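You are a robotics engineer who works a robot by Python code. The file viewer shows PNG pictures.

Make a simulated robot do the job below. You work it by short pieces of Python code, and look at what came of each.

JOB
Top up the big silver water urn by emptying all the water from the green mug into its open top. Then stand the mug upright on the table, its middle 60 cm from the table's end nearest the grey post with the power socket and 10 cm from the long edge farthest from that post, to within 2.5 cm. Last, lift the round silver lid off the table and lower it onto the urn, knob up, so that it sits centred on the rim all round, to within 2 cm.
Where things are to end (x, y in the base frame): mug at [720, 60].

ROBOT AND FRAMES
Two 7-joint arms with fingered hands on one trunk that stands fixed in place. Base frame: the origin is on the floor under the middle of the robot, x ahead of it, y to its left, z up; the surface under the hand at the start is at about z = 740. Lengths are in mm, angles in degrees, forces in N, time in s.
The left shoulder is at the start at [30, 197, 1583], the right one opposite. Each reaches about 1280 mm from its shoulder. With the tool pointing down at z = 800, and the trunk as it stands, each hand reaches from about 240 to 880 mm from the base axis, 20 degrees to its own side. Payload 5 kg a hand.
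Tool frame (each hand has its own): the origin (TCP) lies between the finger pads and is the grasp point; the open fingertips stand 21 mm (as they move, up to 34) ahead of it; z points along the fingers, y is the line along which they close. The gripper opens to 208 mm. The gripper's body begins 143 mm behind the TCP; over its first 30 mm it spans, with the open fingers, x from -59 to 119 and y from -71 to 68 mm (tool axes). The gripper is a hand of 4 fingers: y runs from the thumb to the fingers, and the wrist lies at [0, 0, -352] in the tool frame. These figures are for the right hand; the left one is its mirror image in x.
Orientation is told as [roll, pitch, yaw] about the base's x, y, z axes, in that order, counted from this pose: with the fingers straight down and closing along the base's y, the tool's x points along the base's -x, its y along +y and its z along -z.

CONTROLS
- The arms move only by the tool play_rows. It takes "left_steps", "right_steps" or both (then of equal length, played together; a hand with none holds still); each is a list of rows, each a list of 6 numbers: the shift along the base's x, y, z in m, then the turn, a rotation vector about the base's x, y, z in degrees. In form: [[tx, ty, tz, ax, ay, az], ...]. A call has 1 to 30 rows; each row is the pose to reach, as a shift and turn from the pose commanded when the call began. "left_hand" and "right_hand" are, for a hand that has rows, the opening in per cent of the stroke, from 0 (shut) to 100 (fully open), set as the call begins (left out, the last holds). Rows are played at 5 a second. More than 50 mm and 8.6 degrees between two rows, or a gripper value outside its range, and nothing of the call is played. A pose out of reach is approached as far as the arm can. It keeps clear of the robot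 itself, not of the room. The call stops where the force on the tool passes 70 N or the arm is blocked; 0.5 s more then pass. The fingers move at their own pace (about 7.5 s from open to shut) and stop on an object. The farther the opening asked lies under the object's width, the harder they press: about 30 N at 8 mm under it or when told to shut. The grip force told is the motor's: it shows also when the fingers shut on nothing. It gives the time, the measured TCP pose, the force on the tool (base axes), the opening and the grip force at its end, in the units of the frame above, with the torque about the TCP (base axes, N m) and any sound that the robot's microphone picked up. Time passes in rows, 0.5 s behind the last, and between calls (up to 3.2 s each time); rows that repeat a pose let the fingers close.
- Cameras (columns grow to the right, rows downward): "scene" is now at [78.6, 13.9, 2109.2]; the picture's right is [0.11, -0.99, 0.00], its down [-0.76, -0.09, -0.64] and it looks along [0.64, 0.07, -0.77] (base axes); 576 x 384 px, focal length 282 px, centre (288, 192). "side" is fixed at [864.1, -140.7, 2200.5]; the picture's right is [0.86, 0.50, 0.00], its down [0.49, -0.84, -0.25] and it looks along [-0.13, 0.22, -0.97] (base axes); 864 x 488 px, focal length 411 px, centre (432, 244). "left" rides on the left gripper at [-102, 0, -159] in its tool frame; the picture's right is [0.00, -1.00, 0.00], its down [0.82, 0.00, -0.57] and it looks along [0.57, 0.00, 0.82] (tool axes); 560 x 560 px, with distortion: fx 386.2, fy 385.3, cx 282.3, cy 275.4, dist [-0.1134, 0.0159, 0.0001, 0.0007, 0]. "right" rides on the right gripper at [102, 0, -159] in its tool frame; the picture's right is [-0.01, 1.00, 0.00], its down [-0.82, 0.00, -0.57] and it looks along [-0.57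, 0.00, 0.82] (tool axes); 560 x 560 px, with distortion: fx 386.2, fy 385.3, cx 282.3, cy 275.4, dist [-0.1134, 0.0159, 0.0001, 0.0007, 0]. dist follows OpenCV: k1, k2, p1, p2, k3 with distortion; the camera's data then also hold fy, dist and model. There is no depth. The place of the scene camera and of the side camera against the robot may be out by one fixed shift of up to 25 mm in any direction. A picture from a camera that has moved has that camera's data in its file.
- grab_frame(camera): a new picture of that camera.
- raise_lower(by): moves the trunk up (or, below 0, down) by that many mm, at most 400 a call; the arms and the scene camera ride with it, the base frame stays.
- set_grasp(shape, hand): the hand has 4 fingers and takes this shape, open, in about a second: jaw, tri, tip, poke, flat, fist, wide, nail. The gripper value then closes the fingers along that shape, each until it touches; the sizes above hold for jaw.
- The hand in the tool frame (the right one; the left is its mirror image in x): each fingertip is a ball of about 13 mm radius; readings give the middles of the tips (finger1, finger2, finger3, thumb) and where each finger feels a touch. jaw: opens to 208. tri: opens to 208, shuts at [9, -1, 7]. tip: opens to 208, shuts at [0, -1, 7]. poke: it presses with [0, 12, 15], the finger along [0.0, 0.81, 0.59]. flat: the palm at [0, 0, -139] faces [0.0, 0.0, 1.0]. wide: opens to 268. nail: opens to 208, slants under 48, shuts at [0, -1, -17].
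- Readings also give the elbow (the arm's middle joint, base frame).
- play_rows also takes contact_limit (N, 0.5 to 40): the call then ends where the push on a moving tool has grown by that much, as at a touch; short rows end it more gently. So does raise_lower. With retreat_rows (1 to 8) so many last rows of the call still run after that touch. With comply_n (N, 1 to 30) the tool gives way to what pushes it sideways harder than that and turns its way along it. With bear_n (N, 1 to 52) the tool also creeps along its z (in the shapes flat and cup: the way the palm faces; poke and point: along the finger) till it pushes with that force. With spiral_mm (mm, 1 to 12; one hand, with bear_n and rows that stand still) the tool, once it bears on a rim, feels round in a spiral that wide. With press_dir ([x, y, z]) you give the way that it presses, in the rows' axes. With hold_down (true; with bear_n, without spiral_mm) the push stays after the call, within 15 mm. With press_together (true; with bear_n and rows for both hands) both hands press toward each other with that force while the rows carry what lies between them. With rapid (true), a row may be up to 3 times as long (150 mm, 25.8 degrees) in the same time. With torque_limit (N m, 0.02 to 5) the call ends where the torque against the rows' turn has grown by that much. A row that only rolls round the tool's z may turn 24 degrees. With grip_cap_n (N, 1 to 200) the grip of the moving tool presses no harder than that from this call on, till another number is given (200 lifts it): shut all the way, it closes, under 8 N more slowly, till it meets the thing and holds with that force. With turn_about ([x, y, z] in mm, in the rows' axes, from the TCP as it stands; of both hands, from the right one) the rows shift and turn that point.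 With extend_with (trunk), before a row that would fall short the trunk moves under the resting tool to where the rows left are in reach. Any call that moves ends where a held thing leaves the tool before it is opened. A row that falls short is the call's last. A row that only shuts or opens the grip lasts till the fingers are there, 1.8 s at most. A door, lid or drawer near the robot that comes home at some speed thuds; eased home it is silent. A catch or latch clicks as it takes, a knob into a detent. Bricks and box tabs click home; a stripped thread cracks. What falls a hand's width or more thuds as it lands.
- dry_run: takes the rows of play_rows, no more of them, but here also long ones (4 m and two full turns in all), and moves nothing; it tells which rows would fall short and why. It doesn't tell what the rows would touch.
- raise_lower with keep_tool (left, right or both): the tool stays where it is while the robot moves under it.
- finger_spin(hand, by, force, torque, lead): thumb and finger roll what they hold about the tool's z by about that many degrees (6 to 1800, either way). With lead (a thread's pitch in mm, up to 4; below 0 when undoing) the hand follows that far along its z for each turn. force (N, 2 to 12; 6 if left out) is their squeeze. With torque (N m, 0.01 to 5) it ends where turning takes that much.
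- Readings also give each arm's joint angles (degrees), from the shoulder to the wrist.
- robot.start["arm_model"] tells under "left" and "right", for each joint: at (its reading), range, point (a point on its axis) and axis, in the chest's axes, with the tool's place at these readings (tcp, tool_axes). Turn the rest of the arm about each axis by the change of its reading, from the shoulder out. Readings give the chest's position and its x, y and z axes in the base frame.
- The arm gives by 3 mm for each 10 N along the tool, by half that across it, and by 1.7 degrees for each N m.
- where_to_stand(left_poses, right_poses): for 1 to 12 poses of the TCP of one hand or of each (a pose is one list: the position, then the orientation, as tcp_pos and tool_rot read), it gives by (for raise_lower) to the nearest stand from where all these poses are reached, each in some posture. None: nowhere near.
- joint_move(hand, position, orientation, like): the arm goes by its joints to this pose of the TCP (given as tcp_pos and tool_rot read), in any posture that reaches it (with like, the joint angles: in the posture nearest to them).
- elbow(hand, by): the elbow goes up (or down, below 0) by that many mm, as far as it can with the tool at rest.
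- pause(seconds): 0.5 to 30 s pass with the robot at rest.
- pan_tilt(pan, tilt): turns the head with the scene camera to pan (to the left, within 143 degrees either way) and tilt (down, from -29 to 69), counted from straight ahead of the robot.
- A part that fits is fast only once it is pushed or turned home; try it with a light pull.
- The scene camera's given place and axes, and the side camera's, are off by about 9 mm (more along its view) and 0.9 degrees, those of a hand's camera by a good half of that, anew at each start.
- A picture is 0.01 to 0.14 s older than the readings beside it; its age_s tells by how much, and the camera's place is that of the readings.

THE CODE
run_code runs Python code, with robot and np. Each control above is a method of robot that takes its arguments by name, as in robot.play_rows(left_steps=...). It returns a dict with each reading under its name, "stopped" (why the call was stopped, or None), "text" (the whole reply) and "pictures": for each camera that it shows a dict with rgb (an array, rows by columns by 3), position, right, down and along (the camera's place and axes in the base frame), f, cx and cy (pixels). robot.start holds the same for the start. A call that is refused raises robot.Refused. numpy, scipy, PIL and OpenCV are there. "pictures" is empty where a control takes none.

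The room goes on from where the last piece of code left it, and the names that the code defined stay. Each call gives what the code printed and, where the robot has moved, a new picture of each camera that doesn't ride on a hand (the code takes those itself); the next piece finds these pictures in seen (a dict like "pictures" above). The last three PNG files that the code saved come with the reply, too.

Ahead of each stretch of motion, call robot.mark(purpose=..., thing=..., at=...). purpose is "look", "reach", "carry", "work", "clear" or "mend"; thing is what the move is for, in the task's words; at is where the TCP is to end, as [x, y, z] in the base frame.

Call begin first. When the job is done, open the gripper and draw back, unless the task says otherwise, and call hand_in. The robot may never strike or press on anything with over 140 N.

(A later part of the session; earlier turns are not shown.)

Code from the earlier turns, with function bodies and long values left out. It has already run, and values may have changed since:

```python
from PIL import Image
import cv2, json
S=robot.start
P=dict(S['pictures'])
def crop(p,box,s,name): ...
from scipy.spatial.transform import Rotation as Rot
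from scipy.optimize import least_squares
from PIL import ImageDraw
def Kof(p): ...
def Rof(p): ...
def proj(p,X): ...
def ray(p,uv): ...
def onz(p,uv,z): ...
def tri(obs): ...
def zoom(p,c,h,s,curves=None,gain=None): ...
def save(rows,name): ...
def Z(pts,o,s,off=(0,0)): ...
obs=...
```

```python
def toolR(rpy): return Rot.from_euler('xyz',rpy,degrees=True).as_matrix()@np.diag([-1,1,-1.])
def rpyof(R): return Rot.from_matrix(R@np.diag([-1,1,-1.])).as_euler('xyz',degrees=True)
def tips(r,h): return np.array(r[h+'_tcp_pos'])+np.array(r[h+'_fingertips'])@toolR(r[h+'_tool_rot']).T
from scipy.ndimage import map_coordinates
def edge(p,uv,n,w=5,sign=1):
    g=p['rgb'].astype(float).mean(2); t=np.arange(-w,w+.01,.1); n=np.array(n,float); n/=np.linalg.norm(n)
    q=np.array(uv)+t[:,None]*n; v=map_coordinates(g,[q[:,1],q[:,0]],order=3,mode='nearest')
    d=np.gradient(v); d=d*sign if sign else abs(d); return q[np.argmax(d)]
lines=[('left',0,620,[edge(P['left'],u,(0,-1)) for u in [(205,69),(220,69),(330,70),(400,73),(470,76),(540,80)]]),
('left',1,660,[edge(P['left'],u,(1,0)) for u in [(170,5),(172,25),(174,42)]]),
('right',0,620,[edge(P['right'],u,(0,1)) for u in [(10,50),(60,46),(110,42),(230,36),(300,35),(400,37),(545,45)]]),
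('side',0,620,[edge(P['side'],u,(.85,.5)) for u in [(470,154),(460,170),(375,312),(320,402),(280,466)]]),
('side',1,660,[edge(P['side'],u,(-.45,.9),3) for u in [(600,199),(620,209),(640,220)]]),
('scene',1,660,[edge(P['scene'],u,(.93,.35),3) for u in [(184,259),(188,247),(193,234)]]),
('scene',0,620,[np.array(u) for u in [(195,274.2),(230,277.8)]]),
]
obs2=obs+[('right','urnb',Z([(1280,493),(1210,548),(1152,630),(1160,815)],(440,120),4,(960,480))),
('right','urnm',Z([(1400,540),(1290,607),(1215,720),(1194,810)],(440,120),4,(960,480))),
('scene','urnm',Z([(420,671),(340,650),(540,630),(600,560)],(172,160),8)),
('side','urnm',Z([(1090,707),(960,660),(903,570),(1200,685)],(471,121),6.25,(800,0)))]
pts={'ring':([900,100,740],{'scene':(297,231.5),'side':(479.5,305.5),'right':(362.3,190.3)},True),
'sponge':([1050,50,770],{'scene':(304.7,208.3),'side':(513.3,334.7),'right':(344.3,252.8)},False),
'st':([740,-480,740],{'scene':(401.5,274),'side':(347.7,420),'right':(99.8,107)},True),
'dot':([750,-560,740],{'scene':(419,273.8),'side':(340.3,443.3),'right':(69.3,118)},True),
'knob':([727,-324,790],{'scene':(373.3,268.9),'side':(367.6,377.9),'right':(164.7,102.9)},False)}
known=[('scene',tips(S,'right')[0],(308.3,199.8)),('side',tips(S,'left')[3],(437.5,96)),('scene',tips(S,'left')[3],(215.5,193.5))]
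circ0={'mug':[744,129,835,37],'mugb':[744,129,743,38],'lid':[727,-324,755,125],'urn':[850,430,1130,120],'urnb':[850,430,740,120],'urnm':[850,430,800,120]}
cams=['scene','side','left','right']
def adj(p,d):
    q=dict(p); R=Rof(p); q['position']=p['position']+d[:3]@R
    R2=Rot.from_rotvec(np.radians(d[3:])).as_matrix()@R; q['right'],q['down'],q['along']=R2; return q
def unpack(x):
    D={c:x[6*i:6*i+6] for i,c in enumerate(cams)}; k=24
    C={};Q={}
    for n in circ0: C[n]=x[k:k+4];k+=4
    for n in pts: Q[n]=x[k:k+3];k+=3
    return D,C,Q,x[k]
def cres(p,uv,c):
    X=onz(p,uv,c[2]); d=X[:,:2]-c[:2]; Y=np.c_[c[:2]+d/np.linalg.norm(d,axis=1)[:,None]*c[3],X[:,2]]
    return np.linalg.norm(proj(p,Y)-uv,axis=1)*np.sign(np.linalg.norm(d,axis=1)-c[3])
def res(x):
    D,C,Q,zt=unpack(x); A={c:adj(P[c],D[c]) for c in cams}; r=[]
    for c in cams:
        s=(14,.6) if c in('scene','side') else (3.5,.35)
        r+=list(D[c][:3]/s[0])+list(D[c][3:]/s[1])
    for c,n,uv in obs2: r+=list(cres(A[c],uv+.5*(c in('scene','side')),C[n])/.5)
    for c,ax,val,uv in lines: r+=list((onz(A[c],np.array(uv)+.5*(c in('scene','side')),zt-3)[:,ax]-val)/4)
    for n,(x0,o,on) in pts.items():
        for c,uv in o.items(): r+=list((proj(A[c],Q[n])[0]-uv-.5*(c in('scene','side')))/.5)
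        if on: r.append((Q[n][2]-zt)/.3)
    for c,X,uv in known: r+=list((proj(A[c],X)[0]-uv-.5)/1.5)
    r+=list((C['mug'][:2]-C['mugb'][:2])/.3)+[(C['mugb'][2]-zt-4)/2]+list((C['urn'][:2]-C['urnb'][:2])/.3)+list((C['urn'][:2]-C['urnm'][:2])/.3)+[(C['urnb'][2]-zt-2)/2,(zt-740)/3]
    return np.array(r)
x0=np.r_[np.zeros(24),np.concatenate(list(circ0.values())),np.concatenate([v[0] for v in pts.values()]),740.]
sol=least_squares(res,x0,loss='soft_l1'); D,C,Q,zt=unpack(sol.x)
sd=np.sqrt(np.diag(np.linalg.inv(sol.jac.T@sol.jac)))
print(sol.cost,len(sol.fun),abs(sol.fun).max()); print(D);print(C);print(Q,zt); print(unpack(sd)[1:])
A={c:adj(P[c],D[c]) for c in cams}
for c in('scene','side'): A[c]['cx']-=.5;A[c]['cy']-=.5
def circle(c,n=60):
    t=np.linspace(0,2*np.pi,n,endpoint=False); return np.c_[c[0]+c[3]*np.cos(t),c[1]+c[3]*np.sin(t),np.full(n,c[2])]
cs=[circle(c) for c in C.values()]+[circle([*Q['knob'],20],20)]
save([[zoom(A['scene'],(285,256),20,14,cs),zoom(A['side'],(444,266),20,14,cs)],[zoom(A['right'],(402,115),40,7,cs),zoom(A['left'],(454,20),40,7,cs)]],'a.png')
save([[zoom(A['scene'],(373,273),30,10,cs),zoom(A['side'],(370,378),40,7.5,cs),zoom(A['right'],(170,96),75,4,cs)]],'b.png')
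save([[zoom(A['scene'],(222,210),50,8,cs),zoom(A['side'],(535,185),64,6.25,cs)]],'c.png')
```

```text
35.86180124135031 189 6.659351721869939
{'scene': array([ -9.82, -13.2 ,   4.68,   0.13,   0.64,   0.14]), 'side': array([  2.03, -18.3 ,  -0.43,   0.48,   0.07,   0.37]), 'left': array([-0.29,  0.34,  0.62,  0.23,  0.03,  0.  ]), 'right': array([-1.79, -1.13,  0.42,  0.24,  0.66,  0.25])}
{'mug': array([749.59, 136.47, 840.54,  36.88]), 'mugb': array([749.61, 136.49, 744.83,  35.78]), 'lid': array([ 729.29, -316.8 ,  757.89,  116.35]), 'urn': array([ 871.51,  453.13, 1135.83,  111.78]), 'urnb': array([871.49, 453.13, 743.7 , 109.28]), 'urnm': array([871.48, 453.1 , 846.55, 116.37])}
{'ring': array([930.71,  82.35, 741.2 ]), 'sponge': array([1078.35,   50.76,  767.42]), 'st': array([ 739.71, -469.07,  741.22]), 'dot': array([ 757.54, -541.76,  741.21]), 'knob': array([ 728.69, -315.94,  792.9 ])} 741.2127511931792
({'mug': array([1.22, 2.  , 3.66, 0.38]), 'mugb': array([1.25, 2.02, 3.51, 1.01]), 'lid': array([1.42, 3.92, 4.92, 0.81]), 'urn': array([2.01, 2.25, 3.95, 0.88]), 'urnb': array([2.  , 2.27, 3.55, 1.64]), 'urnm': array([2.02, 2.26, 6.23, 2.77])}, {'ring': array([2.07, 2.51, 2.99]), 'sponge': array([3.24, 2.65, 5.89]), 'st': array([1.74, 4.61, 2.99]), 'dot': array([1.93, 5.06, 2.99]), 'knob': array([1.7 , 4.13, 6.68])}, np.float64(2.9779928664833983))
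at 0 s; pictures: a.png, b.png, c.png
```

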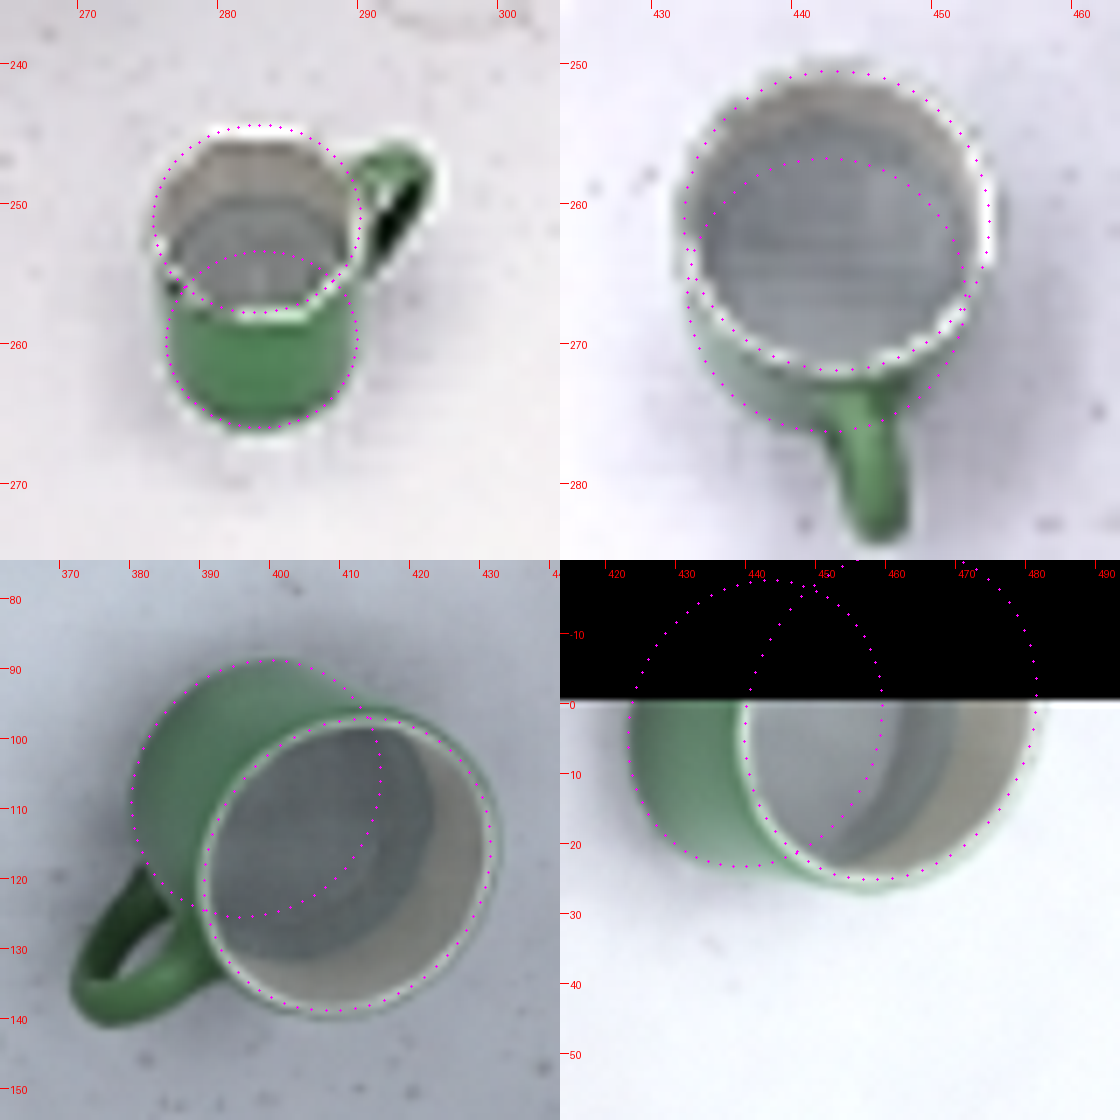

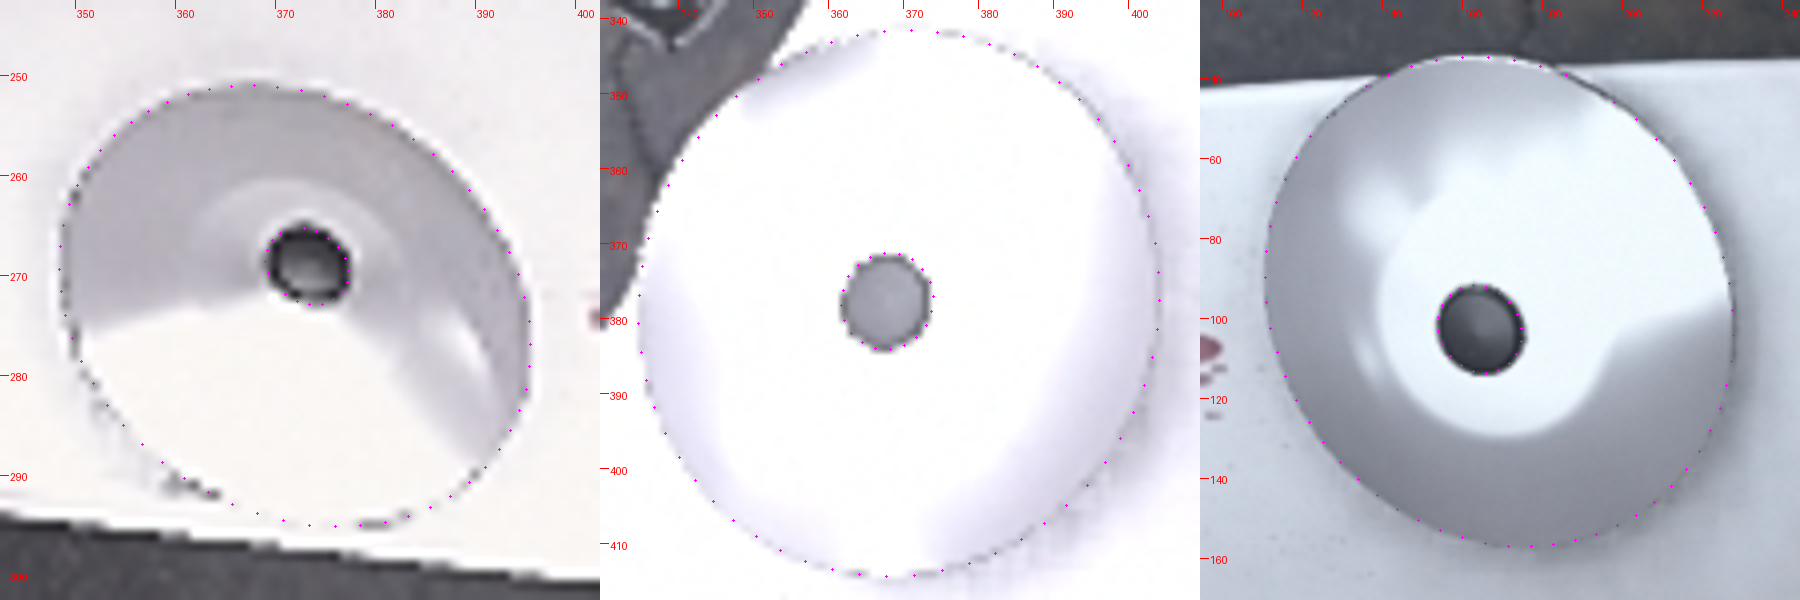

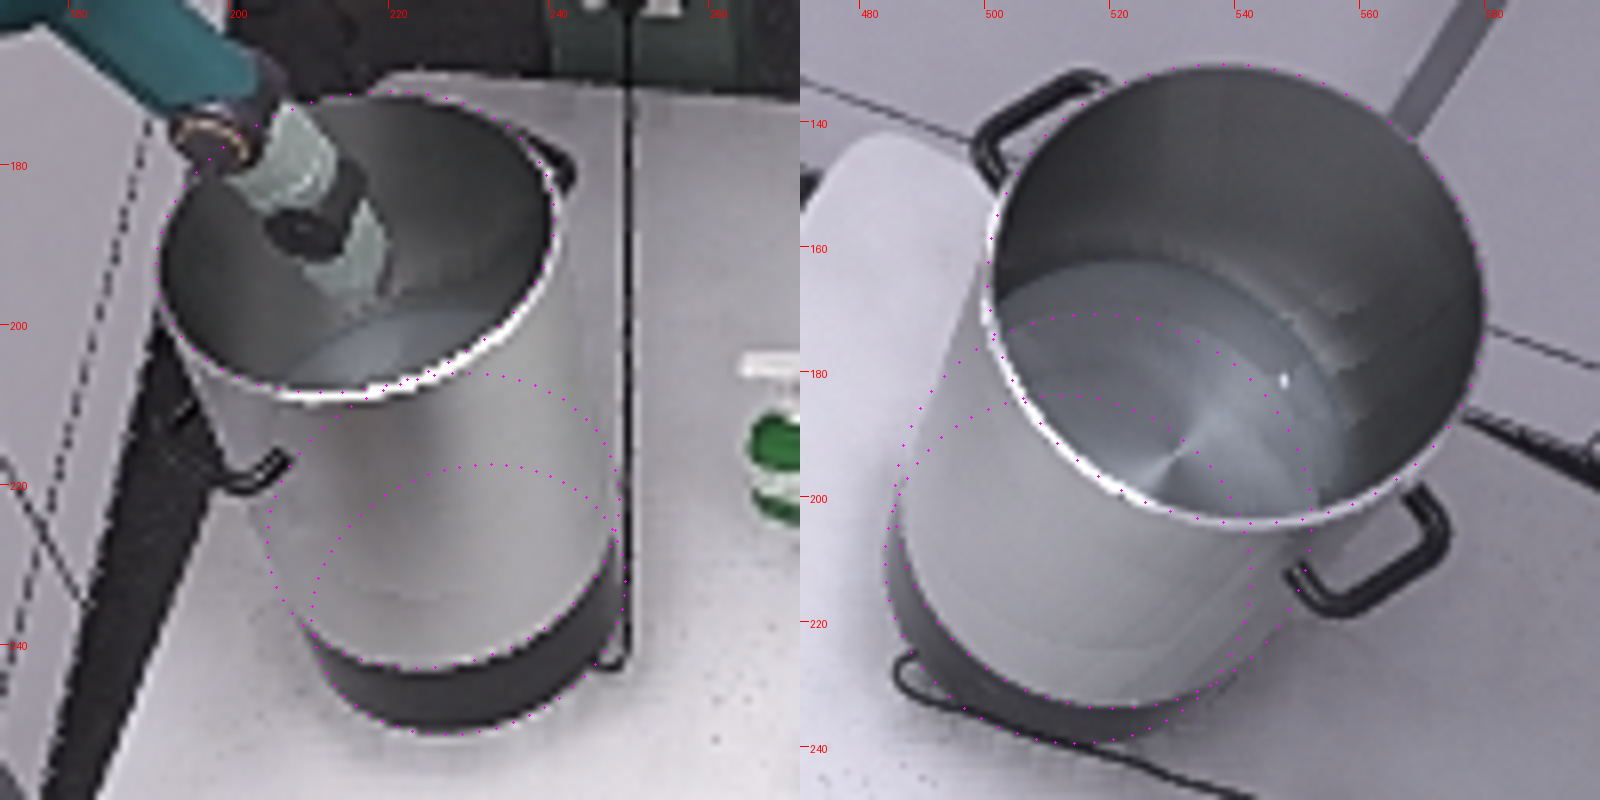

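```python
print('wall',onz(A['side'],[(392,104),(470,146),(740,258),(860,302)],0), onz(A['left'],[(112,10),(150,120),(175,200)],0))
print('shelf foot',onz(A['side'],[(362,197),(392,138)],0),onz(A['left'],[(296,180),(203,192)],0))
print('shelf upright pts side', [onz(A['side'],[(270,0)],z)[0] for z in (800,1000,1200)])
print('left upright', [onz(A['left'],[(322,555)],z)[0] for z in (1000,1200,1400,1500)])
print('soap top',tri([(A['scene'],(271,205.5)),(A['side'],(518,270)),(A['right'],(447,245))]))
print('potato',tri([(A['scene'],(325.3,255.3)),(A['side'],(421.3,324.3)),(A['right'],(290.5,129.5))]))
print('handle',tri([(A['scene'],(294.3,248)),(A['side'],(446.3,283)),(A['right'],(374,137))]))
print('urn handle',tri([(A['scene'],(196,217.5)),(A['side'],(507,137))]))
cs=[circle([749.6,136.5,z,35]) for z in (815,805)]
save([[zoom(A['scene'],(285,256),20,14,cs),zoom(A['right'],(402,115),40,7,cs)]],'a.png')
Image.fromarray(P['left']['rgb']).resize((1120,1120),Image.BICUBIC).save('b.png')
Image.fromarray(P['scene']['rgb']).resize((1440,960),Image.BICUBIC).save('c.png')
for tilt in (0,15,20,25,30,35):
    try:
        r=robot.where_to_stand(right_poses=[[729,-316,800,0,-tilt,0],[871,453,1180,0,-tilt,38],[860,440,1250,0,-tilt,38]]); print('R',tilt,r['text'])
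    except Exception as e: print(e)
for tilt in (0,10):
    r=robot.where_to_stand(left_poses=[[729,-316,800,0,-tilt,-36],[871,453,1180,0,-tilt,17],[860,440,1250,0,-tilt,17]]); print('L',tilt,r['text'])
```

```text
wall [[ -69.58  976.37    0.  ]
 [ 471.7   973.62    0.  ]
 [2074.08 1139.84    0.  ]
 [2710.19 1237.03    0.  ]] [[ 757.96 1060.93    0.  ]
 [ 354.22  979.65    0.  ]
 [  -2.16  925.25    0.  ]]
shelf foot [[ 98.5  383.9    0.  ]
 [ 49.96 784.42   0.  ]] [[ 91.89 380.06   0.  ]
 [ 35.66 793.02   0.  ]]
shelf upright pts side [array([-423.29,  731.44,  800.  ]), array([-241.11,  609.65, 1000.  ]), array([ -58.92,  487.86, 1200.  ])]
left upright [array([-1258.26,   255.04,  1000.  ]), array([-609.49,  316.66, 1200.  ]), array([  39.29,  378.27, 1400.  ]), array([ 363.68,  409.07, 1500.  ])]
soap top (array([975.02, 226.43, 904.79]), [array([0.5, 0.1]), array([ 0.6, -1.4]), array([-1.3,  0.2])])
potato (array([789.76, -79.32, 766.39]), [array([-0.2, -0.1]), array([-0.1,  0.1]), array([-0.3,  0. ])])
handle (array([794.26,  82.78, 800.99]), [array([0.1, 0. ]), array([0. , 0.2]), array([ 0.5, -0.2])])
urn handle (array([ 742.05,  518.18, 1081.62]), [array([0.1, 0. ]), array([ 0.1, -0.1])])
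R 0 by: None
R 15 by: None
R 20 by: None
R 25 by: None
R 30 by: None
R 35 by: 0.0
L 0 by: None
L 10 by: -100.0
at 0 s; pictures: scene, side, a.png, b.png, c.png
```

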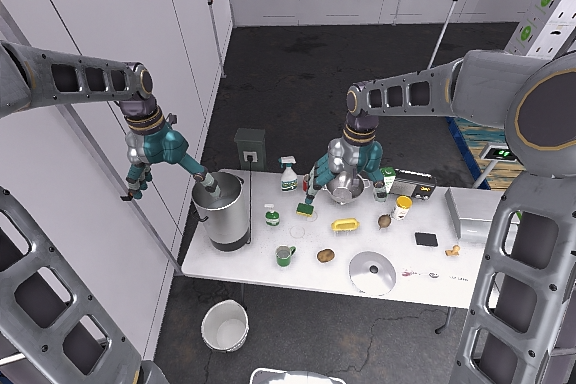

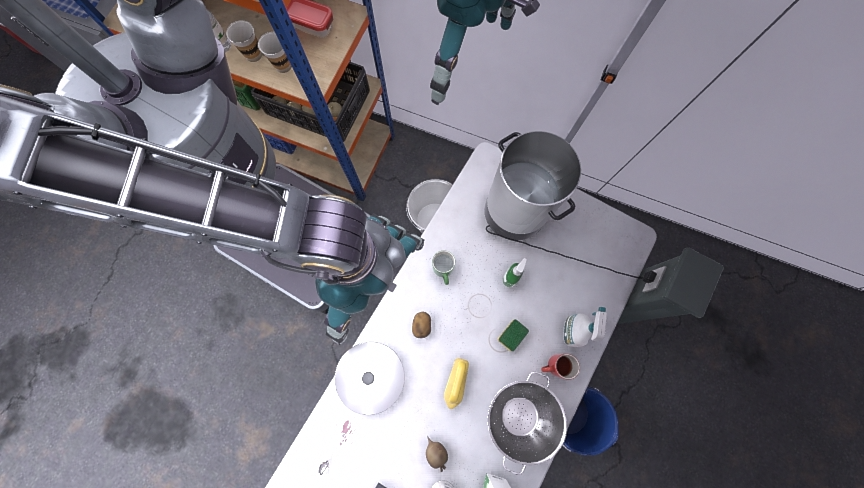

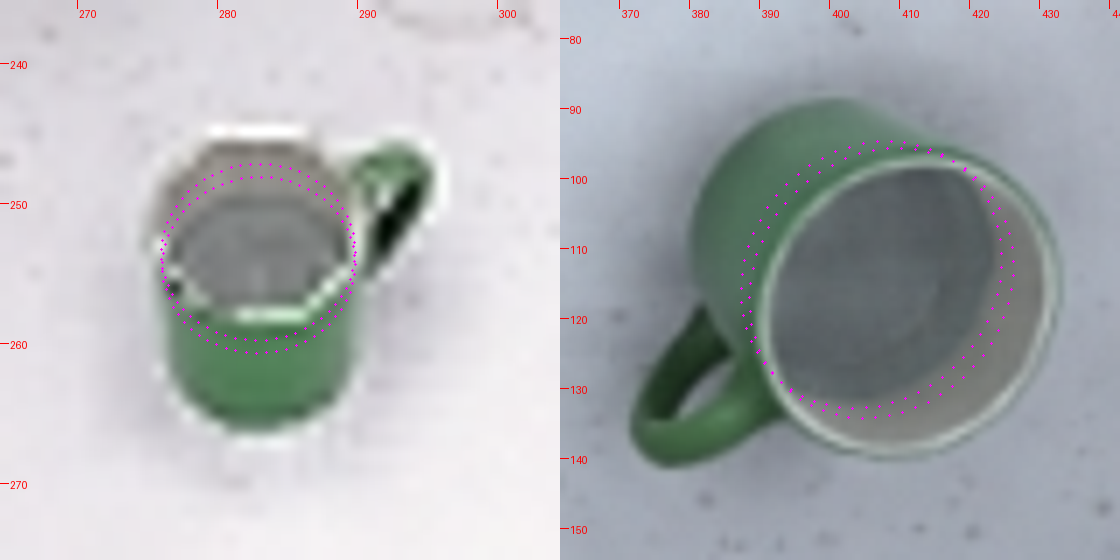

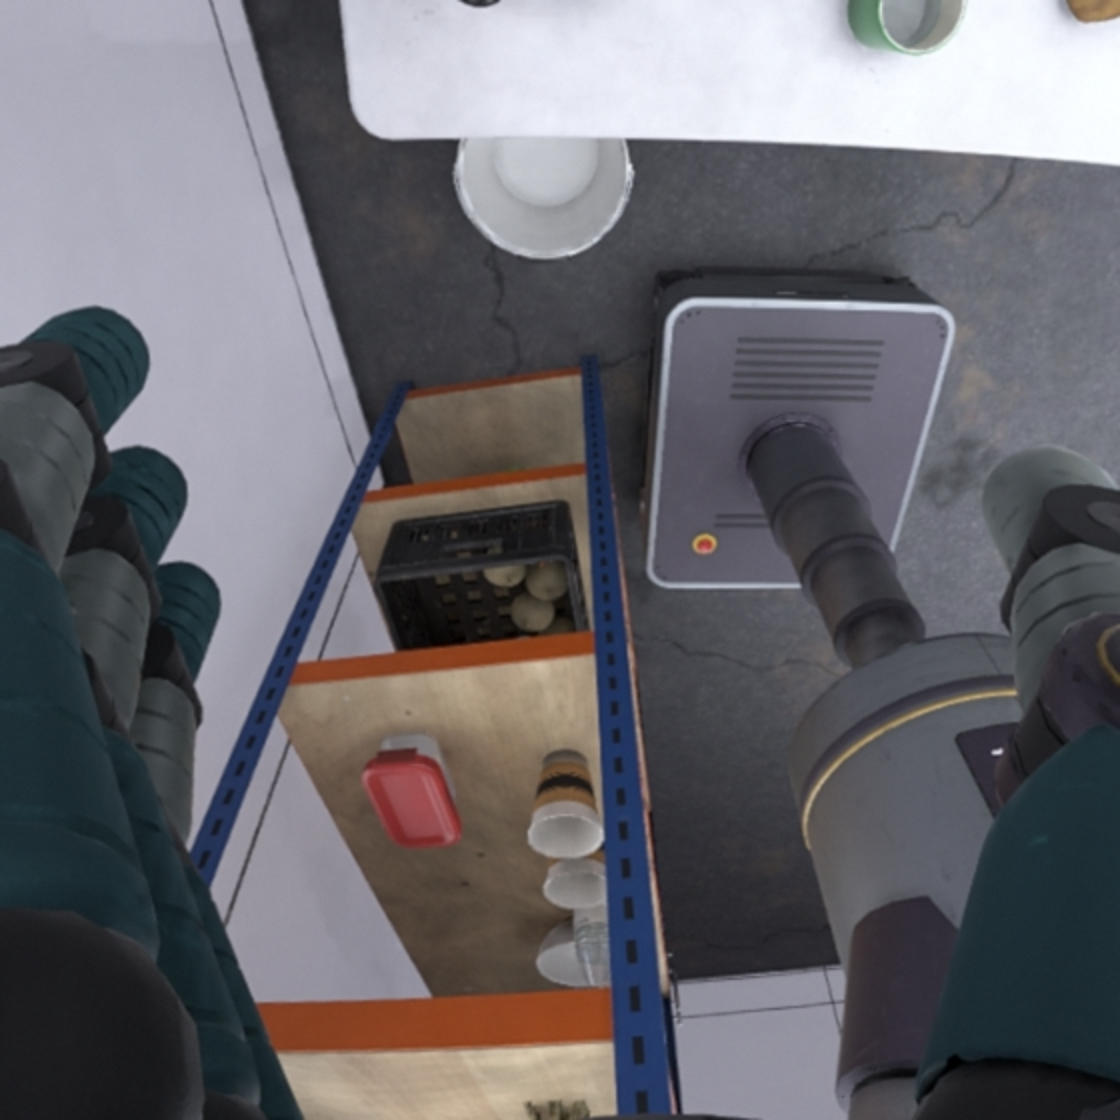

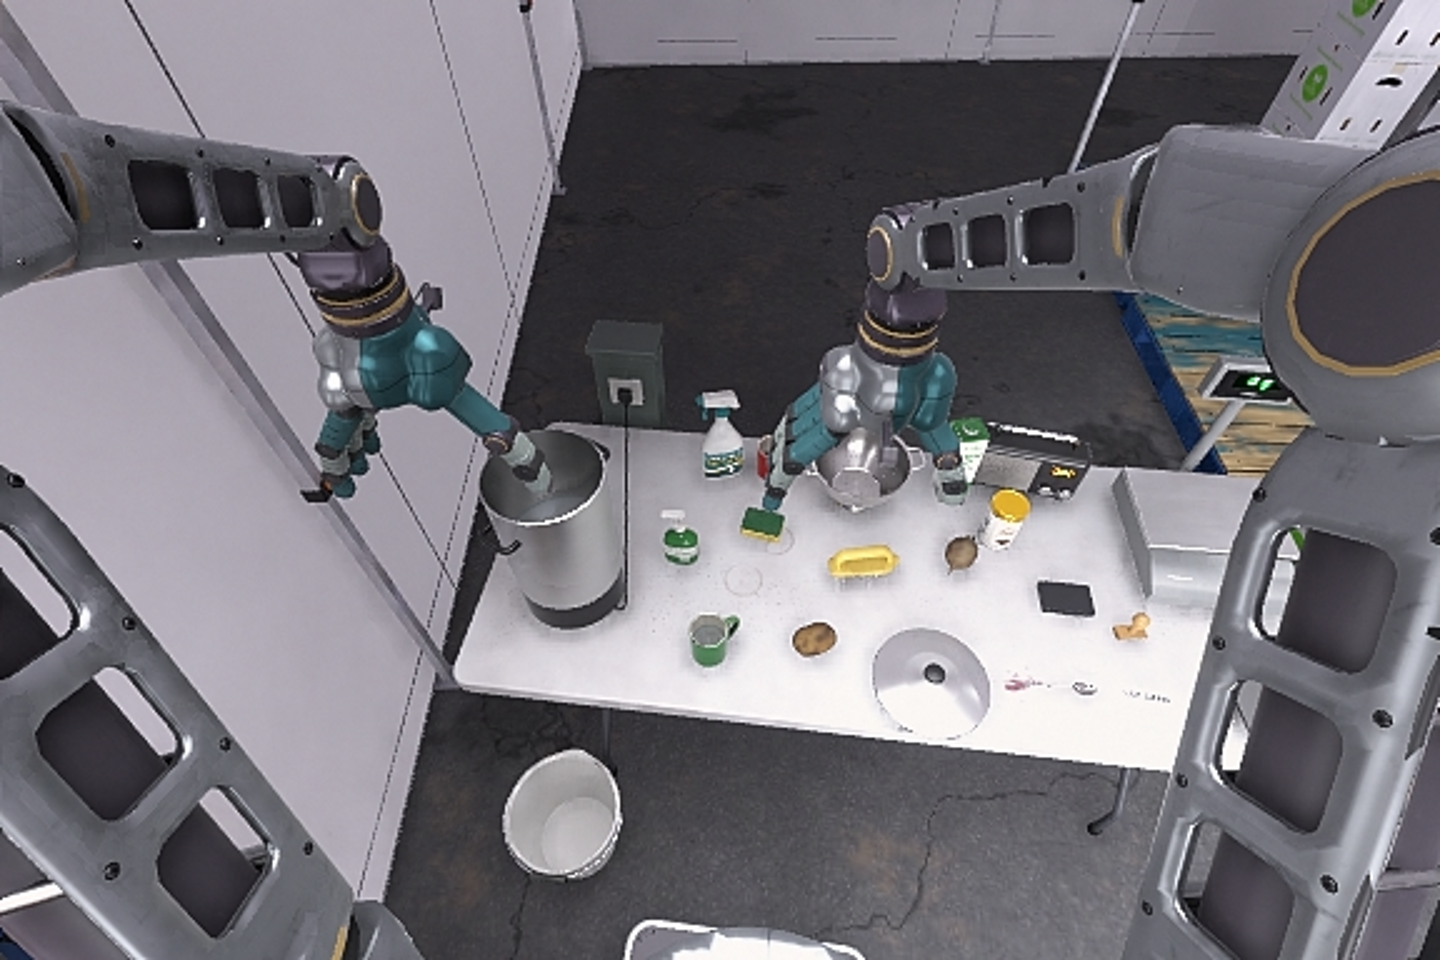

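```python
from scipy.spatial.transform import Slerp
def Rz(a): return Rot.from_euler('z',a,degrees=True).as_matrix()
def ori(tilt,head,roll=0): return toolR([0,-tilt,head])@Rz(roll)
cmd={'p':np.array(S['right_tcp_pos'],float),'R':toolR(S['right_tool_rot'])}
def rows_of(poses,p0=None,R0=None):
    p0=cmd['p'] if p0 is None else p0; R0=cmd['R'] if R0 is None else R0
    return [[float(v) for v in np.r_[(p-p0)/1000,Rot.from_matrix(R@R0.T).as_rotvec(degrees=True)]] for p,R in poses]
M=S['arm_model']['right']; CP=np.array(S['chest position']); CA=np.array(S['chest axes'])
def fk(q,M=M):
    R=np.eye(3);t=np.zeros(3);ps=[];ax=[]
    for i in range(7):
        p=R@np.array(M['point'][i])+t;a=R@np.array(M['axis'][i]);a/=np.linalg.norm(a);ps.append(CP+p@CA);ax.append(a@CA)
        Ri=Rot.from_rotvec(a*np.radians(q[i]-M['at'][i])).as_matrix();R=Ri@R;t=Ri@(t-p)+p
    return CP+(R@np.array(M['tcp'])+t)@CA, CA.T@R@np.array(M['tool_axes']).T, np.array(ps),np.array(ax)
def ik(q,p,R):
    q=np.array(q,float)
    for _ in range(60):
        pp,RR,ps,ax=fk(q); e=np.r_[(p-pp)/1000,Rot.from_matrix(R@RR.T).as_rotvec()*.3]
        if np.linalg.norm(e)<1e-4: break
        J=np.vstack([np.cross(ax,(pp-ps)/1000).T,ax.T*.3]); dq=J.T@np.linalg.solve(J@J.T+1e-4*np.eye(6),e)
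        q+=np.degrees(dq*min(1,.1/abs(dq).max()))
    return q,np.linalg.norm(e)
MUG=np.array([749.6,136.5,795.]); URN=np.array([871.5,453.1,1136.]); KN=np.array([729,-316.4,793.])
Rg=ori(70,-3); pg=MUG-17*Rg[:,2]
key=[(np.array([630,80,1050.]),ori(45,-2)),(pg-85*Rg[:,2],Rg),(pg,Rg),(np.array([750,150,1000.]),ori(70,15)),(np.array([790,270,1240.]),ori(70,45)),(np.array([840,450,1240.]),ori(70,55)),
(np.array([830,460,1230.]),ori(70,55,70)),(np.array([850,450,1240.]),ori(70,55,135)),(np.array([830,460,1240.]),ori(70,55,70)),(np.array([790,270,1240.]),ori(70,45)),(np.array([704,58,801.]),ori(70,10)),
(np.array([610,40,860.]),ori(68,10)),(np.array([670,-316,900.]),ori(40,0)),(np.array([720,-316,805.]),ori(40,0)),(np.array([800,100,1260.]),ori(40,35)),(np.array([865,445,1250.]),ori(40,58)),(np.array([865,445,1180.]),ori(40,58))]
q=np.array(M['at']);pp,RR=cmd['p'],cmd['R']
for p,R in key:
    sl=Slerp([0,1],Rot.from_matrix([RR,R]))
    for s in np.linspace(0,1,15)[1:]: q,e=ik(q,pp+(p-pp)*s,sl(s).as_matrix())
    pp,RR=p,R; f=fk(q); print(p.round(),q.round(),round(e,4),'elbow',f[2][3].round(),'wrist',f[2][5].round())
r=robot.dry_run(right_steps=rows_of(key[:14])); print(r)
try: print(robot.dry_run(right_steps=rows_of(key))['text'])
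except Exception as e: print(e)
```

```text
[ 630.   80. 1050.] [-80. 100. -45. 120.   6. -30. -18.] 0.0 elbow [ 143.  268. 1628.] wrist [ 381.   89. 1299.]
[654. 142. 830.] [-157.  165.  -29.   75.   55.   20.   13.] 0.0 elbow [ -41.   16. 1158.] wrist [323. 159. 950.]
[734. 137. 801.] [-156.  178.  -37.   61.   63.   25.   15.] 0.0 elbow [  56.  -17. 1138.] wrist [403. 155. 921.]
[ 750.  150. 1000.] [-182.  171.   -9.   99.  171.   24. -102.] 0.0 elbow [  -3.  -28. 1135.] wrist [ 430.   64. 1120.]
[ 790.  270. 1240.] [-189.  191.   -7.  107.  201.   65. -127.] 0.0 elbow [ 164.  -15. 1159.] wrist [ 556.   36. 1360.]
[ 840.  450. 1240.] [-196.  205.  -12.   81.  205.   55. -128.] 0.0 elbow [ 262.   16. 1220.] wrist [ 650.  179. 1360.]
[ 830.  460. 1230.] [-207.  204.    3.   81.  203.   55.  -63.] 0.0001 elbow [ 240.   45. 1224.] wrist [ 640.  189. 1350.]
[ 850.  450. 1240.] [-215.  207.   17.   79.  201.   58.   -4.] 0.0001 elbow [ 245.   71. 1247.] wrist [ 660.  179. 1360.]
[ 830.  460. 1240.] [-207.  204.    3.   81.  202.   56.  -62.] 0.0001 elbow [ 242.   46. 1226.] wrist [ 640.  189. 1360.]
[ 790.  270. 1240.] [-192.  191.   -4.  107.  200.   65. -128.] 0.0 elbow [ 163.  -11. 1160.] wrist [ 556.   36. 1360.]
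[704.  58. 801.] [-217.  167.   32.   77.  233.   -2. -156.] 0.0 elbow [ -10.  -90. 1116.] wrist [378.   1. 921.]
[610.  40. 860.] [-175.  156.    1.   98.  220.   11. -154.] 0.0 elbow [-122.  -31. 1159.] wrist [288. -17. 992.]
[ 670. -316.  900.] [-149.  182.    0.  111.  187.   69. -129.] 0.0 elbow [  82.  -63. 1125.] wrist [ 444. -316. 1170.]
[ 720. -316.  805.] [-149.  187.    1.   93.  188.   57. -131.] 0.0001 elbow [ 117.  -86. 1124.] wrist [ 494. -316. 1075.]
[ 800.  100. 1260.] [-178.  210.  -19.  108.  185.  104. -110.] 0.0 elbow [ 304.  -56. 1214.] wrist [ 614.  -30. 1530.]
[ 865.  445. 1250.] [-199.  229.  -23.   58.  197.   79. -113.] 0.0 elbow [ 394.   31. 1365.] wrist [ 745.  253. 1520.]
[ 865.  445. 1180.] [-197.  226.  -23.   56.  196.   74. -116.] 0.0 elbow [ 380.   25. 1340.] wrist [ 745.  253. 1450.]
{'stopped': None, 'text': 'right hand would fall short: row 2, 3 (row 2: joint 2 at its end (1 is at the shoulder); short by 11.0 mm and 1.0 degrees; another posture of the arm reaches the last pose; with extend_with the robot looks for a place from which the rows are in reach)\nright fingertips at the last pose, as now bent (base frame): [[697.0, -201.0, 776.0], [725.0, -201.0, 800.0], [753.0, -201.0, 824.0], [723.0, -436.0, 802.0]]', 'right hand would fall short': 'row 2, 3 (row 2: joint 2 at its end (1 is at the shoulder); short by 11.0 mm and 1.0 degrees; another posture of the arm reaches the last pose; with extend_with the robot looks for a place from which the rows are in reach)', 'right fingertips at the last pose, as now bent (base frame)': [[697.0, -201.0, 776.0], [725.0, -201.0, 800.0], [753.0, -201.0, 824.0], [723.0, -436.0, 802.0]], 'pictures': {}}
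right hand would fall short: row 2, 3 (row 2: joint 2 at its end (1 is at the shoulder); short by 11.0 mm and 1.0 degrees; another posture of the arm reaches the last pose; with extend_with the robot looks for a place from which the rows are in reach)
right fingertips at the last pose, as now bent (base frame): [[754.0, 486.0, 1151.0], [769.0, 510.0, 1175.0], [784.0, 534.0, 1199.0], [967.0, 384.0, 1177.0]]
at 0 s; pictures: scene, side
```

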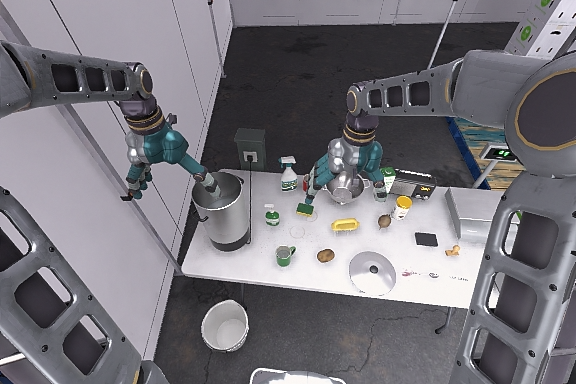

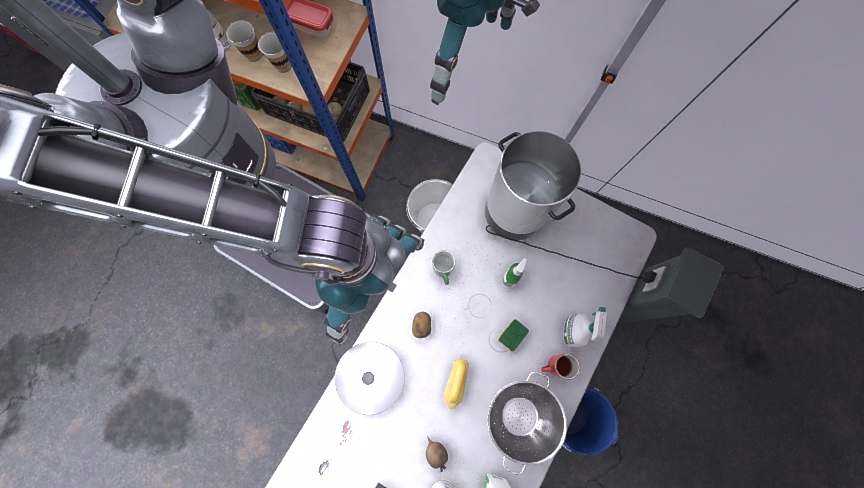

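```python
lo,hi=np.array(M['range']).T
def ikc(q,p,R,q3=0):
    def f(x):
        pp,RR,_,_=fk(x); return np.r_[p-pp,Rot.from_matrix(R@RR.T).as_rotvec()*300,(x[2]-q3)*.05,(x-q)*1e-3]
    s=least_squares(f,np.clip(q,lo+.1,hi-.1),bounds=(lo,hi)); return s.x,np.linalg.norm(s.fun[:6])
def keys(t,h):
    Rg=ori(t,h); pg=MUG-17*Rg[:,2]
    return [(np.array([675,0,1220.]),ori(t*.33,h)),(np.array([660,90,1030.]),ori(t*.7,h)),(pg-75*Rg[:,2]+[0,0,10],Rg),(pg,Rg),(pg+[0,0,60],Rg),(np.array([750,150,1000.]),ori(t,15)),(np.array([790,270,1240.]),ori(t,45)),(np.array([840,450,1240.]),ori(t,55)),
(np.array([830,460,1230.]),ori(t,55,70)),(np.array([850,450,1240.]),ori(t,55,140)),(np.array([830,460,1240.]),ori(t,55,70)),(np.array([790,270,1240.]),ori(t,45)),(np.array([704,58,801.]),ori(t,10)),
(np.array([620,40,870.]),ori(t,10)),(np.array([670,-316,900.]),ori(40,0)),(np.array([720,-316,805.]),ori(40,0)),(np.array([800,100,1260.]),ori(40,35)),(np.array([865,445,1250.]),ori(40,58)),(np.array([865,445,1180.]),ori(40,58))]
for t,h in [(68,0),(65,0),(62,0),(60,0)]:
    key=keys(t,h); print(t,h,robot.dry_run(right_steps=rows_of(key))['text'].split('\n')[0])
    if t in(65,60):
        q=np.array(M['at']);pp,RR=cmd['p'],cmd['R']
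        for p,R in key:
            sl=Slerp([0,1],Rot.from_matrix([RR,R]))
            for s in np.linspace(0,1,5)[1:]: q,e=ikc(q,pp+(p-pp)*s,sl(s).as_matrix())
            pp,RR=p,R; f=fk(q); print(p.round(),q.round(),round(e,1),'elbow',f[2][3].round(),'wrist',f[2][5].round())
```

```text
68 0 right hand would fall short: row 4 (row 4: joint 2 at its end (1 is at the shoulder); short by 40.0 mm and 0.0 degrees; another posture of the arm reaches the last pose; with extend_with the robot looks for a place from which the rows are in reach)
65 0 every row is in reach
[ 675.    0. 1220.] [-19.  45.  -0. 117. -86.  25.   7.] 0.0 elbow [ 381. -192. 1912.] wrist [ 546.   -0. 1548.]
[ 660.   90. 1030.] [ -24.   79.    0.  115. -144.   60.   74.] 0.0 elbow [ 468.  -36. 1698.] wrist [ 409.   90. 1277.]
[666. 136. 844.] [ -19.  114.   -0.   83. -154.   81.   76.] 0.0 elbow [ 427.   14. 1412.] wrist [347. 136. 993.]
[734. 136. 802.] [ -14.  118.   -0.   68. -158.   72.   71.] 1.2 elbow [ 421.  -15. 1370.] wrist [415. 136. 953.]
[734. 136. 862.] [ -17.  111.    0.   79. -155.   75.   72.] 0.0 elbow [ 444.   -7. 1430.] wrist [ 415.  136. 1011.]
[ 750.  150. 1000.] [ -30.   94.  -14.  101. -164.   70.   88.] 0.0 elbow [ 446.   45. 1592.] wrist [ 442.   67. 1149.]
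[ 790.  270. 1240.] [ -78.  118.  -64.  108. -164.   69.  154.] 85.9 elbow [ 155.  258. 1492.] wrist [ 500.   66. 1290.]
[ 840.  450. 1240.] [ -74.  118.  -68.   82. -164.   55.  148.] 105.7 elbow [ 187.  248. 1491.] wrist [ 574.  218. 1276.]
[ 830.  460. 1230.] [   5.   92.   50.   80. -164.   20.   62.] 0.1 elbow [ 509. -193. 1535.] wrist [ 647.  199. 1379.]
[ 850.  450. 1240.] [   4.   90.   48.   78. -164.   17.  135.] 0.1 elbow [ 510. -192. 1554.] wrist [ 667.  189. 1389.]
[ 830.  460. 1240.] [   5.   91.   49.   81. -164.   20.   64.] 0.1 elbow [ 510. -192. 1548.] wrist [ 647.  199. 1389.]
[ 790.  270. 1240.] [  33.   97.   63.  107. -164.   40.  -26.] 0.1 elbow [ 449. -382. 1434.] wrist [ 564.   44. 1389.]
[704.  58. 801.] [  62.  118.   52.   89. -164.   29.  -40.] 153.9 elbow [ 254. -437. 1232.] wrist [ 524. -126. 1066.]
[620.  40. 870.] [  84.  118.   49.  107. -164.   27.  -55.] 151.3 elbow [ 109. -490. 1211.] wrist [ 414. -189. 1097.]
[ 670. -316.  900.] [  94.  118.   66.  110. -164.   54.  -55.] 4.0 elbow [  45. -505. 1215.] wrist [ 446. -321. 1172.]
[ 720. -316.  805.] [  84.  118.   63.   92. -164.   43.  -51.] 9.6 elbow [ 113. -496. 1217.] wrist [ 500. -327. 1080.]
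[ 800.  100. 1260.] [ -13.   49.    1.  108. -164.   10.   46.] 0.0 elbow [ 409. -212. 1879.] wrist [ 615.  -30. 1530.]
[ 865.  445. 1250.] [ -31.   77.   -4.   58. -164.  -21.   46.] 0.0 elbow [ 440.    8. 1729.] wrist [ 745.  253. 1520.]
[ 865.  445. 1180.] [ -29.   83.   -2.   55. -164.  -18.   43.] 0.0 elbow [ 453.   11. 1680.] wrist [ 745.  253. 1450.]
62 0 every row is in reach
60 0 every row is in reach
[ 675.    0. 1220.] [-18.  45.  -0. 116. -79.  25.   0.] 0.0 elbow [ 382. -193. 1911.] wrist [ 556.   -0. 1551.]
[ 660.   90. 1030.] [ -23.   77.    0.  115. -142.   55.   71.] 0.0 elbow [ 467.  -44. 1713.] wrist [ 424.   90. 1292.]
[670. 136. 851.] [ -20.  109.   -0.   87. -152.   76.   76.] 0.0 elbow [ 441.   13. 1447.] wrist [ 365.  136. 1027.]
[735. 136. 804.] [ -15.  114.   -0.   72. -155.   68.   70.] 0.0 elbow [ 434.  -15. 1397.] wrist [430. 136. 980.]
[735. 136. 864.] [ -18.  107.    0.   82. -153.   70.   72.] 0.0 elbow [ 454.   -8. 1458.] wrist [ 430.  136. 1040.]
[ 750.  150. 1000.] [ -30.   91.  -14.  102. -164.   63.   87.] 0.0 elbow [ 449.   37. 1618.] wrist [ 455.   71. 1176.]
[ 790.  270. 1240.] [  20.   79.   48.  106. -164.   35.   -1.] 0.1 elbow [ 488. -343. 1594.] wrist [ 574.   54. 1416.]
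[ 840.  450. 1240.] [  -5.   82.   34.   79. -164.   14.   11.] 0.0 elbow [ 506. -150. 1637.] wrist [ 665.  200. 1416.]
[ 830.  460. 1230.] [  -5.   83.   35.   79. -164.   16.   81.] 0.0 elbow [ 506. -145. 1627.] wrist [ 655.  210. 1406.]
[ 850.  450. 1240.] [  -5.   82.   34.   77. -164.   13.  152.] 0.0 elbow [ 505. -146. 1636.] wrist [ 675.  200. 1416.]
[ 830.  460. 1240.] [  -5.   82.   34.   79. -164.   16.   82.] 0.0 elbow [ 505. -143. 1639.] wrist [ 655.  210. 1416.]
[ 790.  270. 1240.] [  20.   79.   48.  106. -164.   35.   -1.] 0.1 elbow [ 488. -343. 1594.] wrist [ 574.   54. 1416.]
[704.  58. 801.] [  57.  118.   53.   89. -164.   38.  -33.] 134.8 elbow [ 285. -416. 1239.] wrist [ 534.  -83. 1083.]
[620.  40. 870.] [  78.  118.   51.  108. -164.   38.  -48.] 137.8 elbow [ 151. -481. 1215.] wrist [ 435. -152. 1127.]
[ 670. -316.  900.] [  94.  118.   66.  110. -164.   54.  -55.] 4.0 elbow [  45. -505. 1215.] wrist [ 446. -321. 1172.]
[ 720. -316.  805.] [  84.  118.   63.   92. -164.   43.  -51.] 9.6 elbow [ 113. -496. 1217.] wrist [ 500. -327. 1080.]
[ 800.  100. 1260.] [ -13.   49.    1.  108. -164.   10.   46.] 0.0 elbow [ 409. -212. 1879.] wrist [ 615.  -30. 1530.]
[ 865.  445. 1250.] [ -31.   77.   -4.   58. -164.  -21.   46.] 0.0 elbow [ 440.    8. 1729.] wrist [ 745.  253. 1520.]
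[ 865.  445. 1180.] [ -29.   83.   -2.   55. -164.  -18.   43.] 0.0 elbow [ 453.   11. 1680.] wrist [ 745.  253. 1450.]
at 0 s; pictures: scene, side
```

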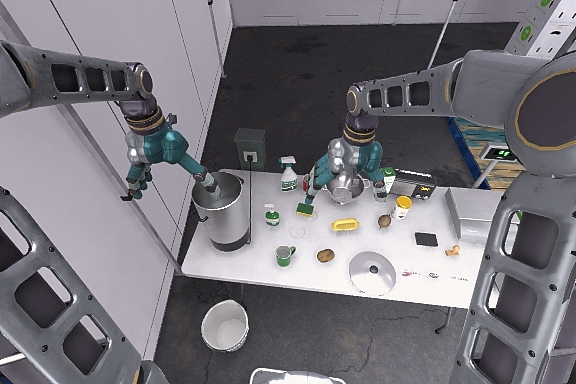

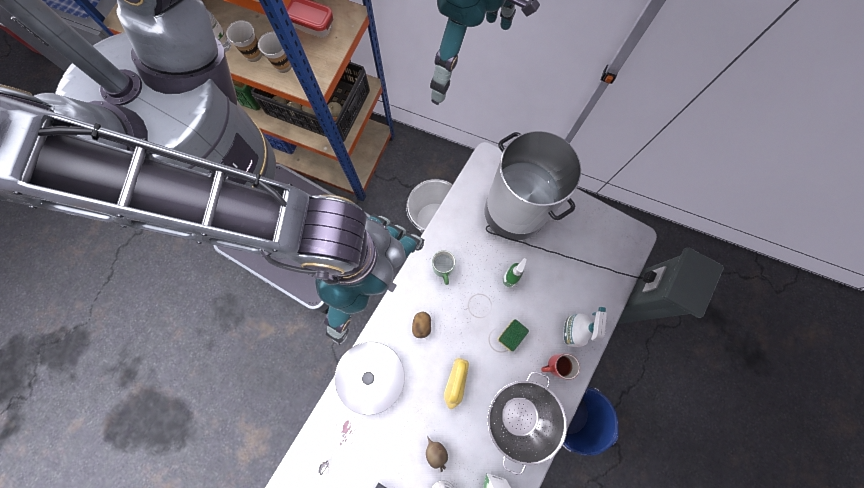

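```python
def segd(a,b,X):
    t=np.clip((X-a)@(b-a)/((b-a)@(b-a)),0,1); return np.linalg.norm(a+t[:,None]*(b-a)-X,axis=1).min()
LH=np.vstack([tips(S,'left'),[[611,325,1500],[611,370,1600]]])
def sim(key,q,pp,RR,q3=0,n=4):
    for p,R in key:
        sl=Slerp([0,1],Rot.from_matrix([RR,R]))
        for s in np.linspace(0,1,n+1)[1:]: q,e=ikc(q,pp+(p-pp)*s,sl(s).as_matrix(),q3)
        pp,RR=p,R; f=fk(q); print(p.round(),q.round(),round(e,1),'elbow',f[2][3].round(),'wrist',f[2][5].round(),'dL',round(min(segd(f[2][4],f[2][5],LH),segd(f[2][5],p,LH))))
    return q
key=keys(63,0)
Rg=ori(63,0); pg=MUG-17*Rg[:,2]; ppre=pg-110*Rg[:,2]+[0,0,25]
qpre,e=ikc(np.array([-19,110,0,85,26,-78,-104.]),ppre,Rg); print(ppre,qpre,e)
sim(key[2:],qpre,ppre,Rg)
for s in np.linspace(0,1,11):
    q=np.array(M['at'])*(1-s)+qpre*s; f=fk(q); T=f[0]+np.array(S['right_fingertips'])@f[1].T
    print(f[0].round(),rpyof(f[1]).round(),f[2][3].round(),round(np.linalg.norm(T[:,None]-LH[None],axis=2).min()))
```

```text
[636.44 136.5  877.66] [ -23.43  109.37    0.     91.77   30.06  -82.8  -100.76] 2.8071538623621563e-06
[668. 136. 847.] [ -20.  112.   -0.   84.   27.  -79. -104.] 0.0 elbow [ 433.   14. 1426.] wrist [ 354.  137. 1007.] dL 349
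[734. 136. 803.] [ -14.  117.   -0.   70.   23.  -70. -110.] 0.0 elbow [ 426.  -14. 1380.] wrist [421. 137. 963.] dL 378
[734. 136. 863.] [ -17.  109.    0.   80.   26.  -73. -108.] 0.0 elbow [ 449.   -7. 1442.] wrist [ 421.  137. 1023.] dL 338
[ 750.  150. 1000.] [ -14.   91.   -0.  101.    9.  -71. -110.] 0.0 elbow [ 494.  -71. 1578.] wrist [ 447.   69. 1160.] dL 347
[ 790.  270. 1240.] [ -17.   64.    0.  107.  -20.  -41. -104.] 0.0 elbow [ 459. -131. 1791.] wrist [ 568.   48. 1400.] dL 215
[ 840.  450. 1240.] [-26.  76.   0.  80. -37. -25. -86.] 0.0 elbow [ 458.  -30. 1726.] wrist [ 660.  193. 1400.] dL 136
[ 830.  460. 1230.] [-27.  77.   0.  80. -34. -26. -18.] 0.0 elbow [ 456.  -21. 1720.] wrist [ 650.  203. 1390.] dL 129
[ 850.  450. 1240.] [-25.  76.   0.  78. -39. -24.  56.] 0.0 elbow [ 460.  -30. 1721.] wrist [ 670.  193. 1400.] dL 142
[ 830.  460. 1240.] [-27.  76.  -0.  80. -34. -26. -17.] 0.0 elbow [ 454.  -22. 1728.] wrist [ 650.  203. 1400.] dL 124
[ 790.  270. 1240.] [ -17.   64.   -0.  107.  -20.  -41. -104.] 0.0 elbow [ 459. -131. 1791.] wrist [ 568.   48. 1400.] dL 215
[704.  58. 801.] [   4.  111.   -0.   83.   -3.  -75. -113.] 0.0 elbow [ 460. -151. 1372.] wrist [395.   4. 961.] dL 494
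[620.  40. 870.] [   4.  106.    0.  102.   -3.  -89. -114.] 0.0 elbow [ 479. -165. 1412.] wrist [ 311.  -14. 1030.] dL 493
[ 670. -316.  900.] [  32.   73.   -0.  111.   -9.  -48. -120.] 0.0 elbow [ 432. -461. 1589.] wrist [ 444. -316. 1170.] dL 713
[ 720. -316.  805.] [  32.   85.    0.   93.  -10.  -41. -119.] 0.0 elbow [ 440. -435. 1499.] wrist [ 494. -316. 1075.] dL 733
[ 800.  100. 1260.] [ -13.   49.   -0.  108.   14.  -10. -132.] 0.0 elbow [ 409. -209. 1879.] wrist [ 615.  -30. 1530.] dL 306
[ 865.  445. 1250.] [ -29.   77.    0.   58.    8.   21. -130.] 0.0 elbow [ 445.   -1. 1726.] wrist [ 745.  253. 1520.] dL 150
[ 865.  445. 1180.] [ -28.   83.    0.   55.   12.   18. -134.] 0.0 elbow [ 455.    7. 1678.] wrist [ 745.  253. 1450.] dL 144
[ 690.  -86. 1397.] [ 0. -0. -0.] [ 326. -231. 1960.] 302
[ 728.    1. 1324.] [ 7. -6.  3.] [ 368. -199. 1926.] 250
[ 756.   80. 1257.] [ 13. -11.   4.] [ 403. -167. 1885.] 241
[ 774.  146. 1193.] [ 18. -17.   3.] [ 432. -135. 1840.] 270
[ 784.  196. 1133.] [ 21. -23.   1.] [ 454. -104. 1791.] 320
[ 785.  227. 1076.] [ 24. -29.  -3.] [ 468.  -75. 1739.] 370
[ 778.  240. 1022.] [ 25. -35.  -6.] [ 476.  -47. 1683.] 412
[760. 235. 972.] [ 24. -42.  -9.] [ 476.  -22. 1627.] 451
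[730. 213. 930.] [ 20. -49. -10.] [ 468.    1. 1569.] 485
[689. 179. 897.] [ 13. -56.  -8.] [ 454.   20. 1512.] 516
[636. 136. 878.] [ -0. -63.   0.] [ 432.   34. 1455.] 543
at 0 s; pictures: none, as the robot has not moved
```

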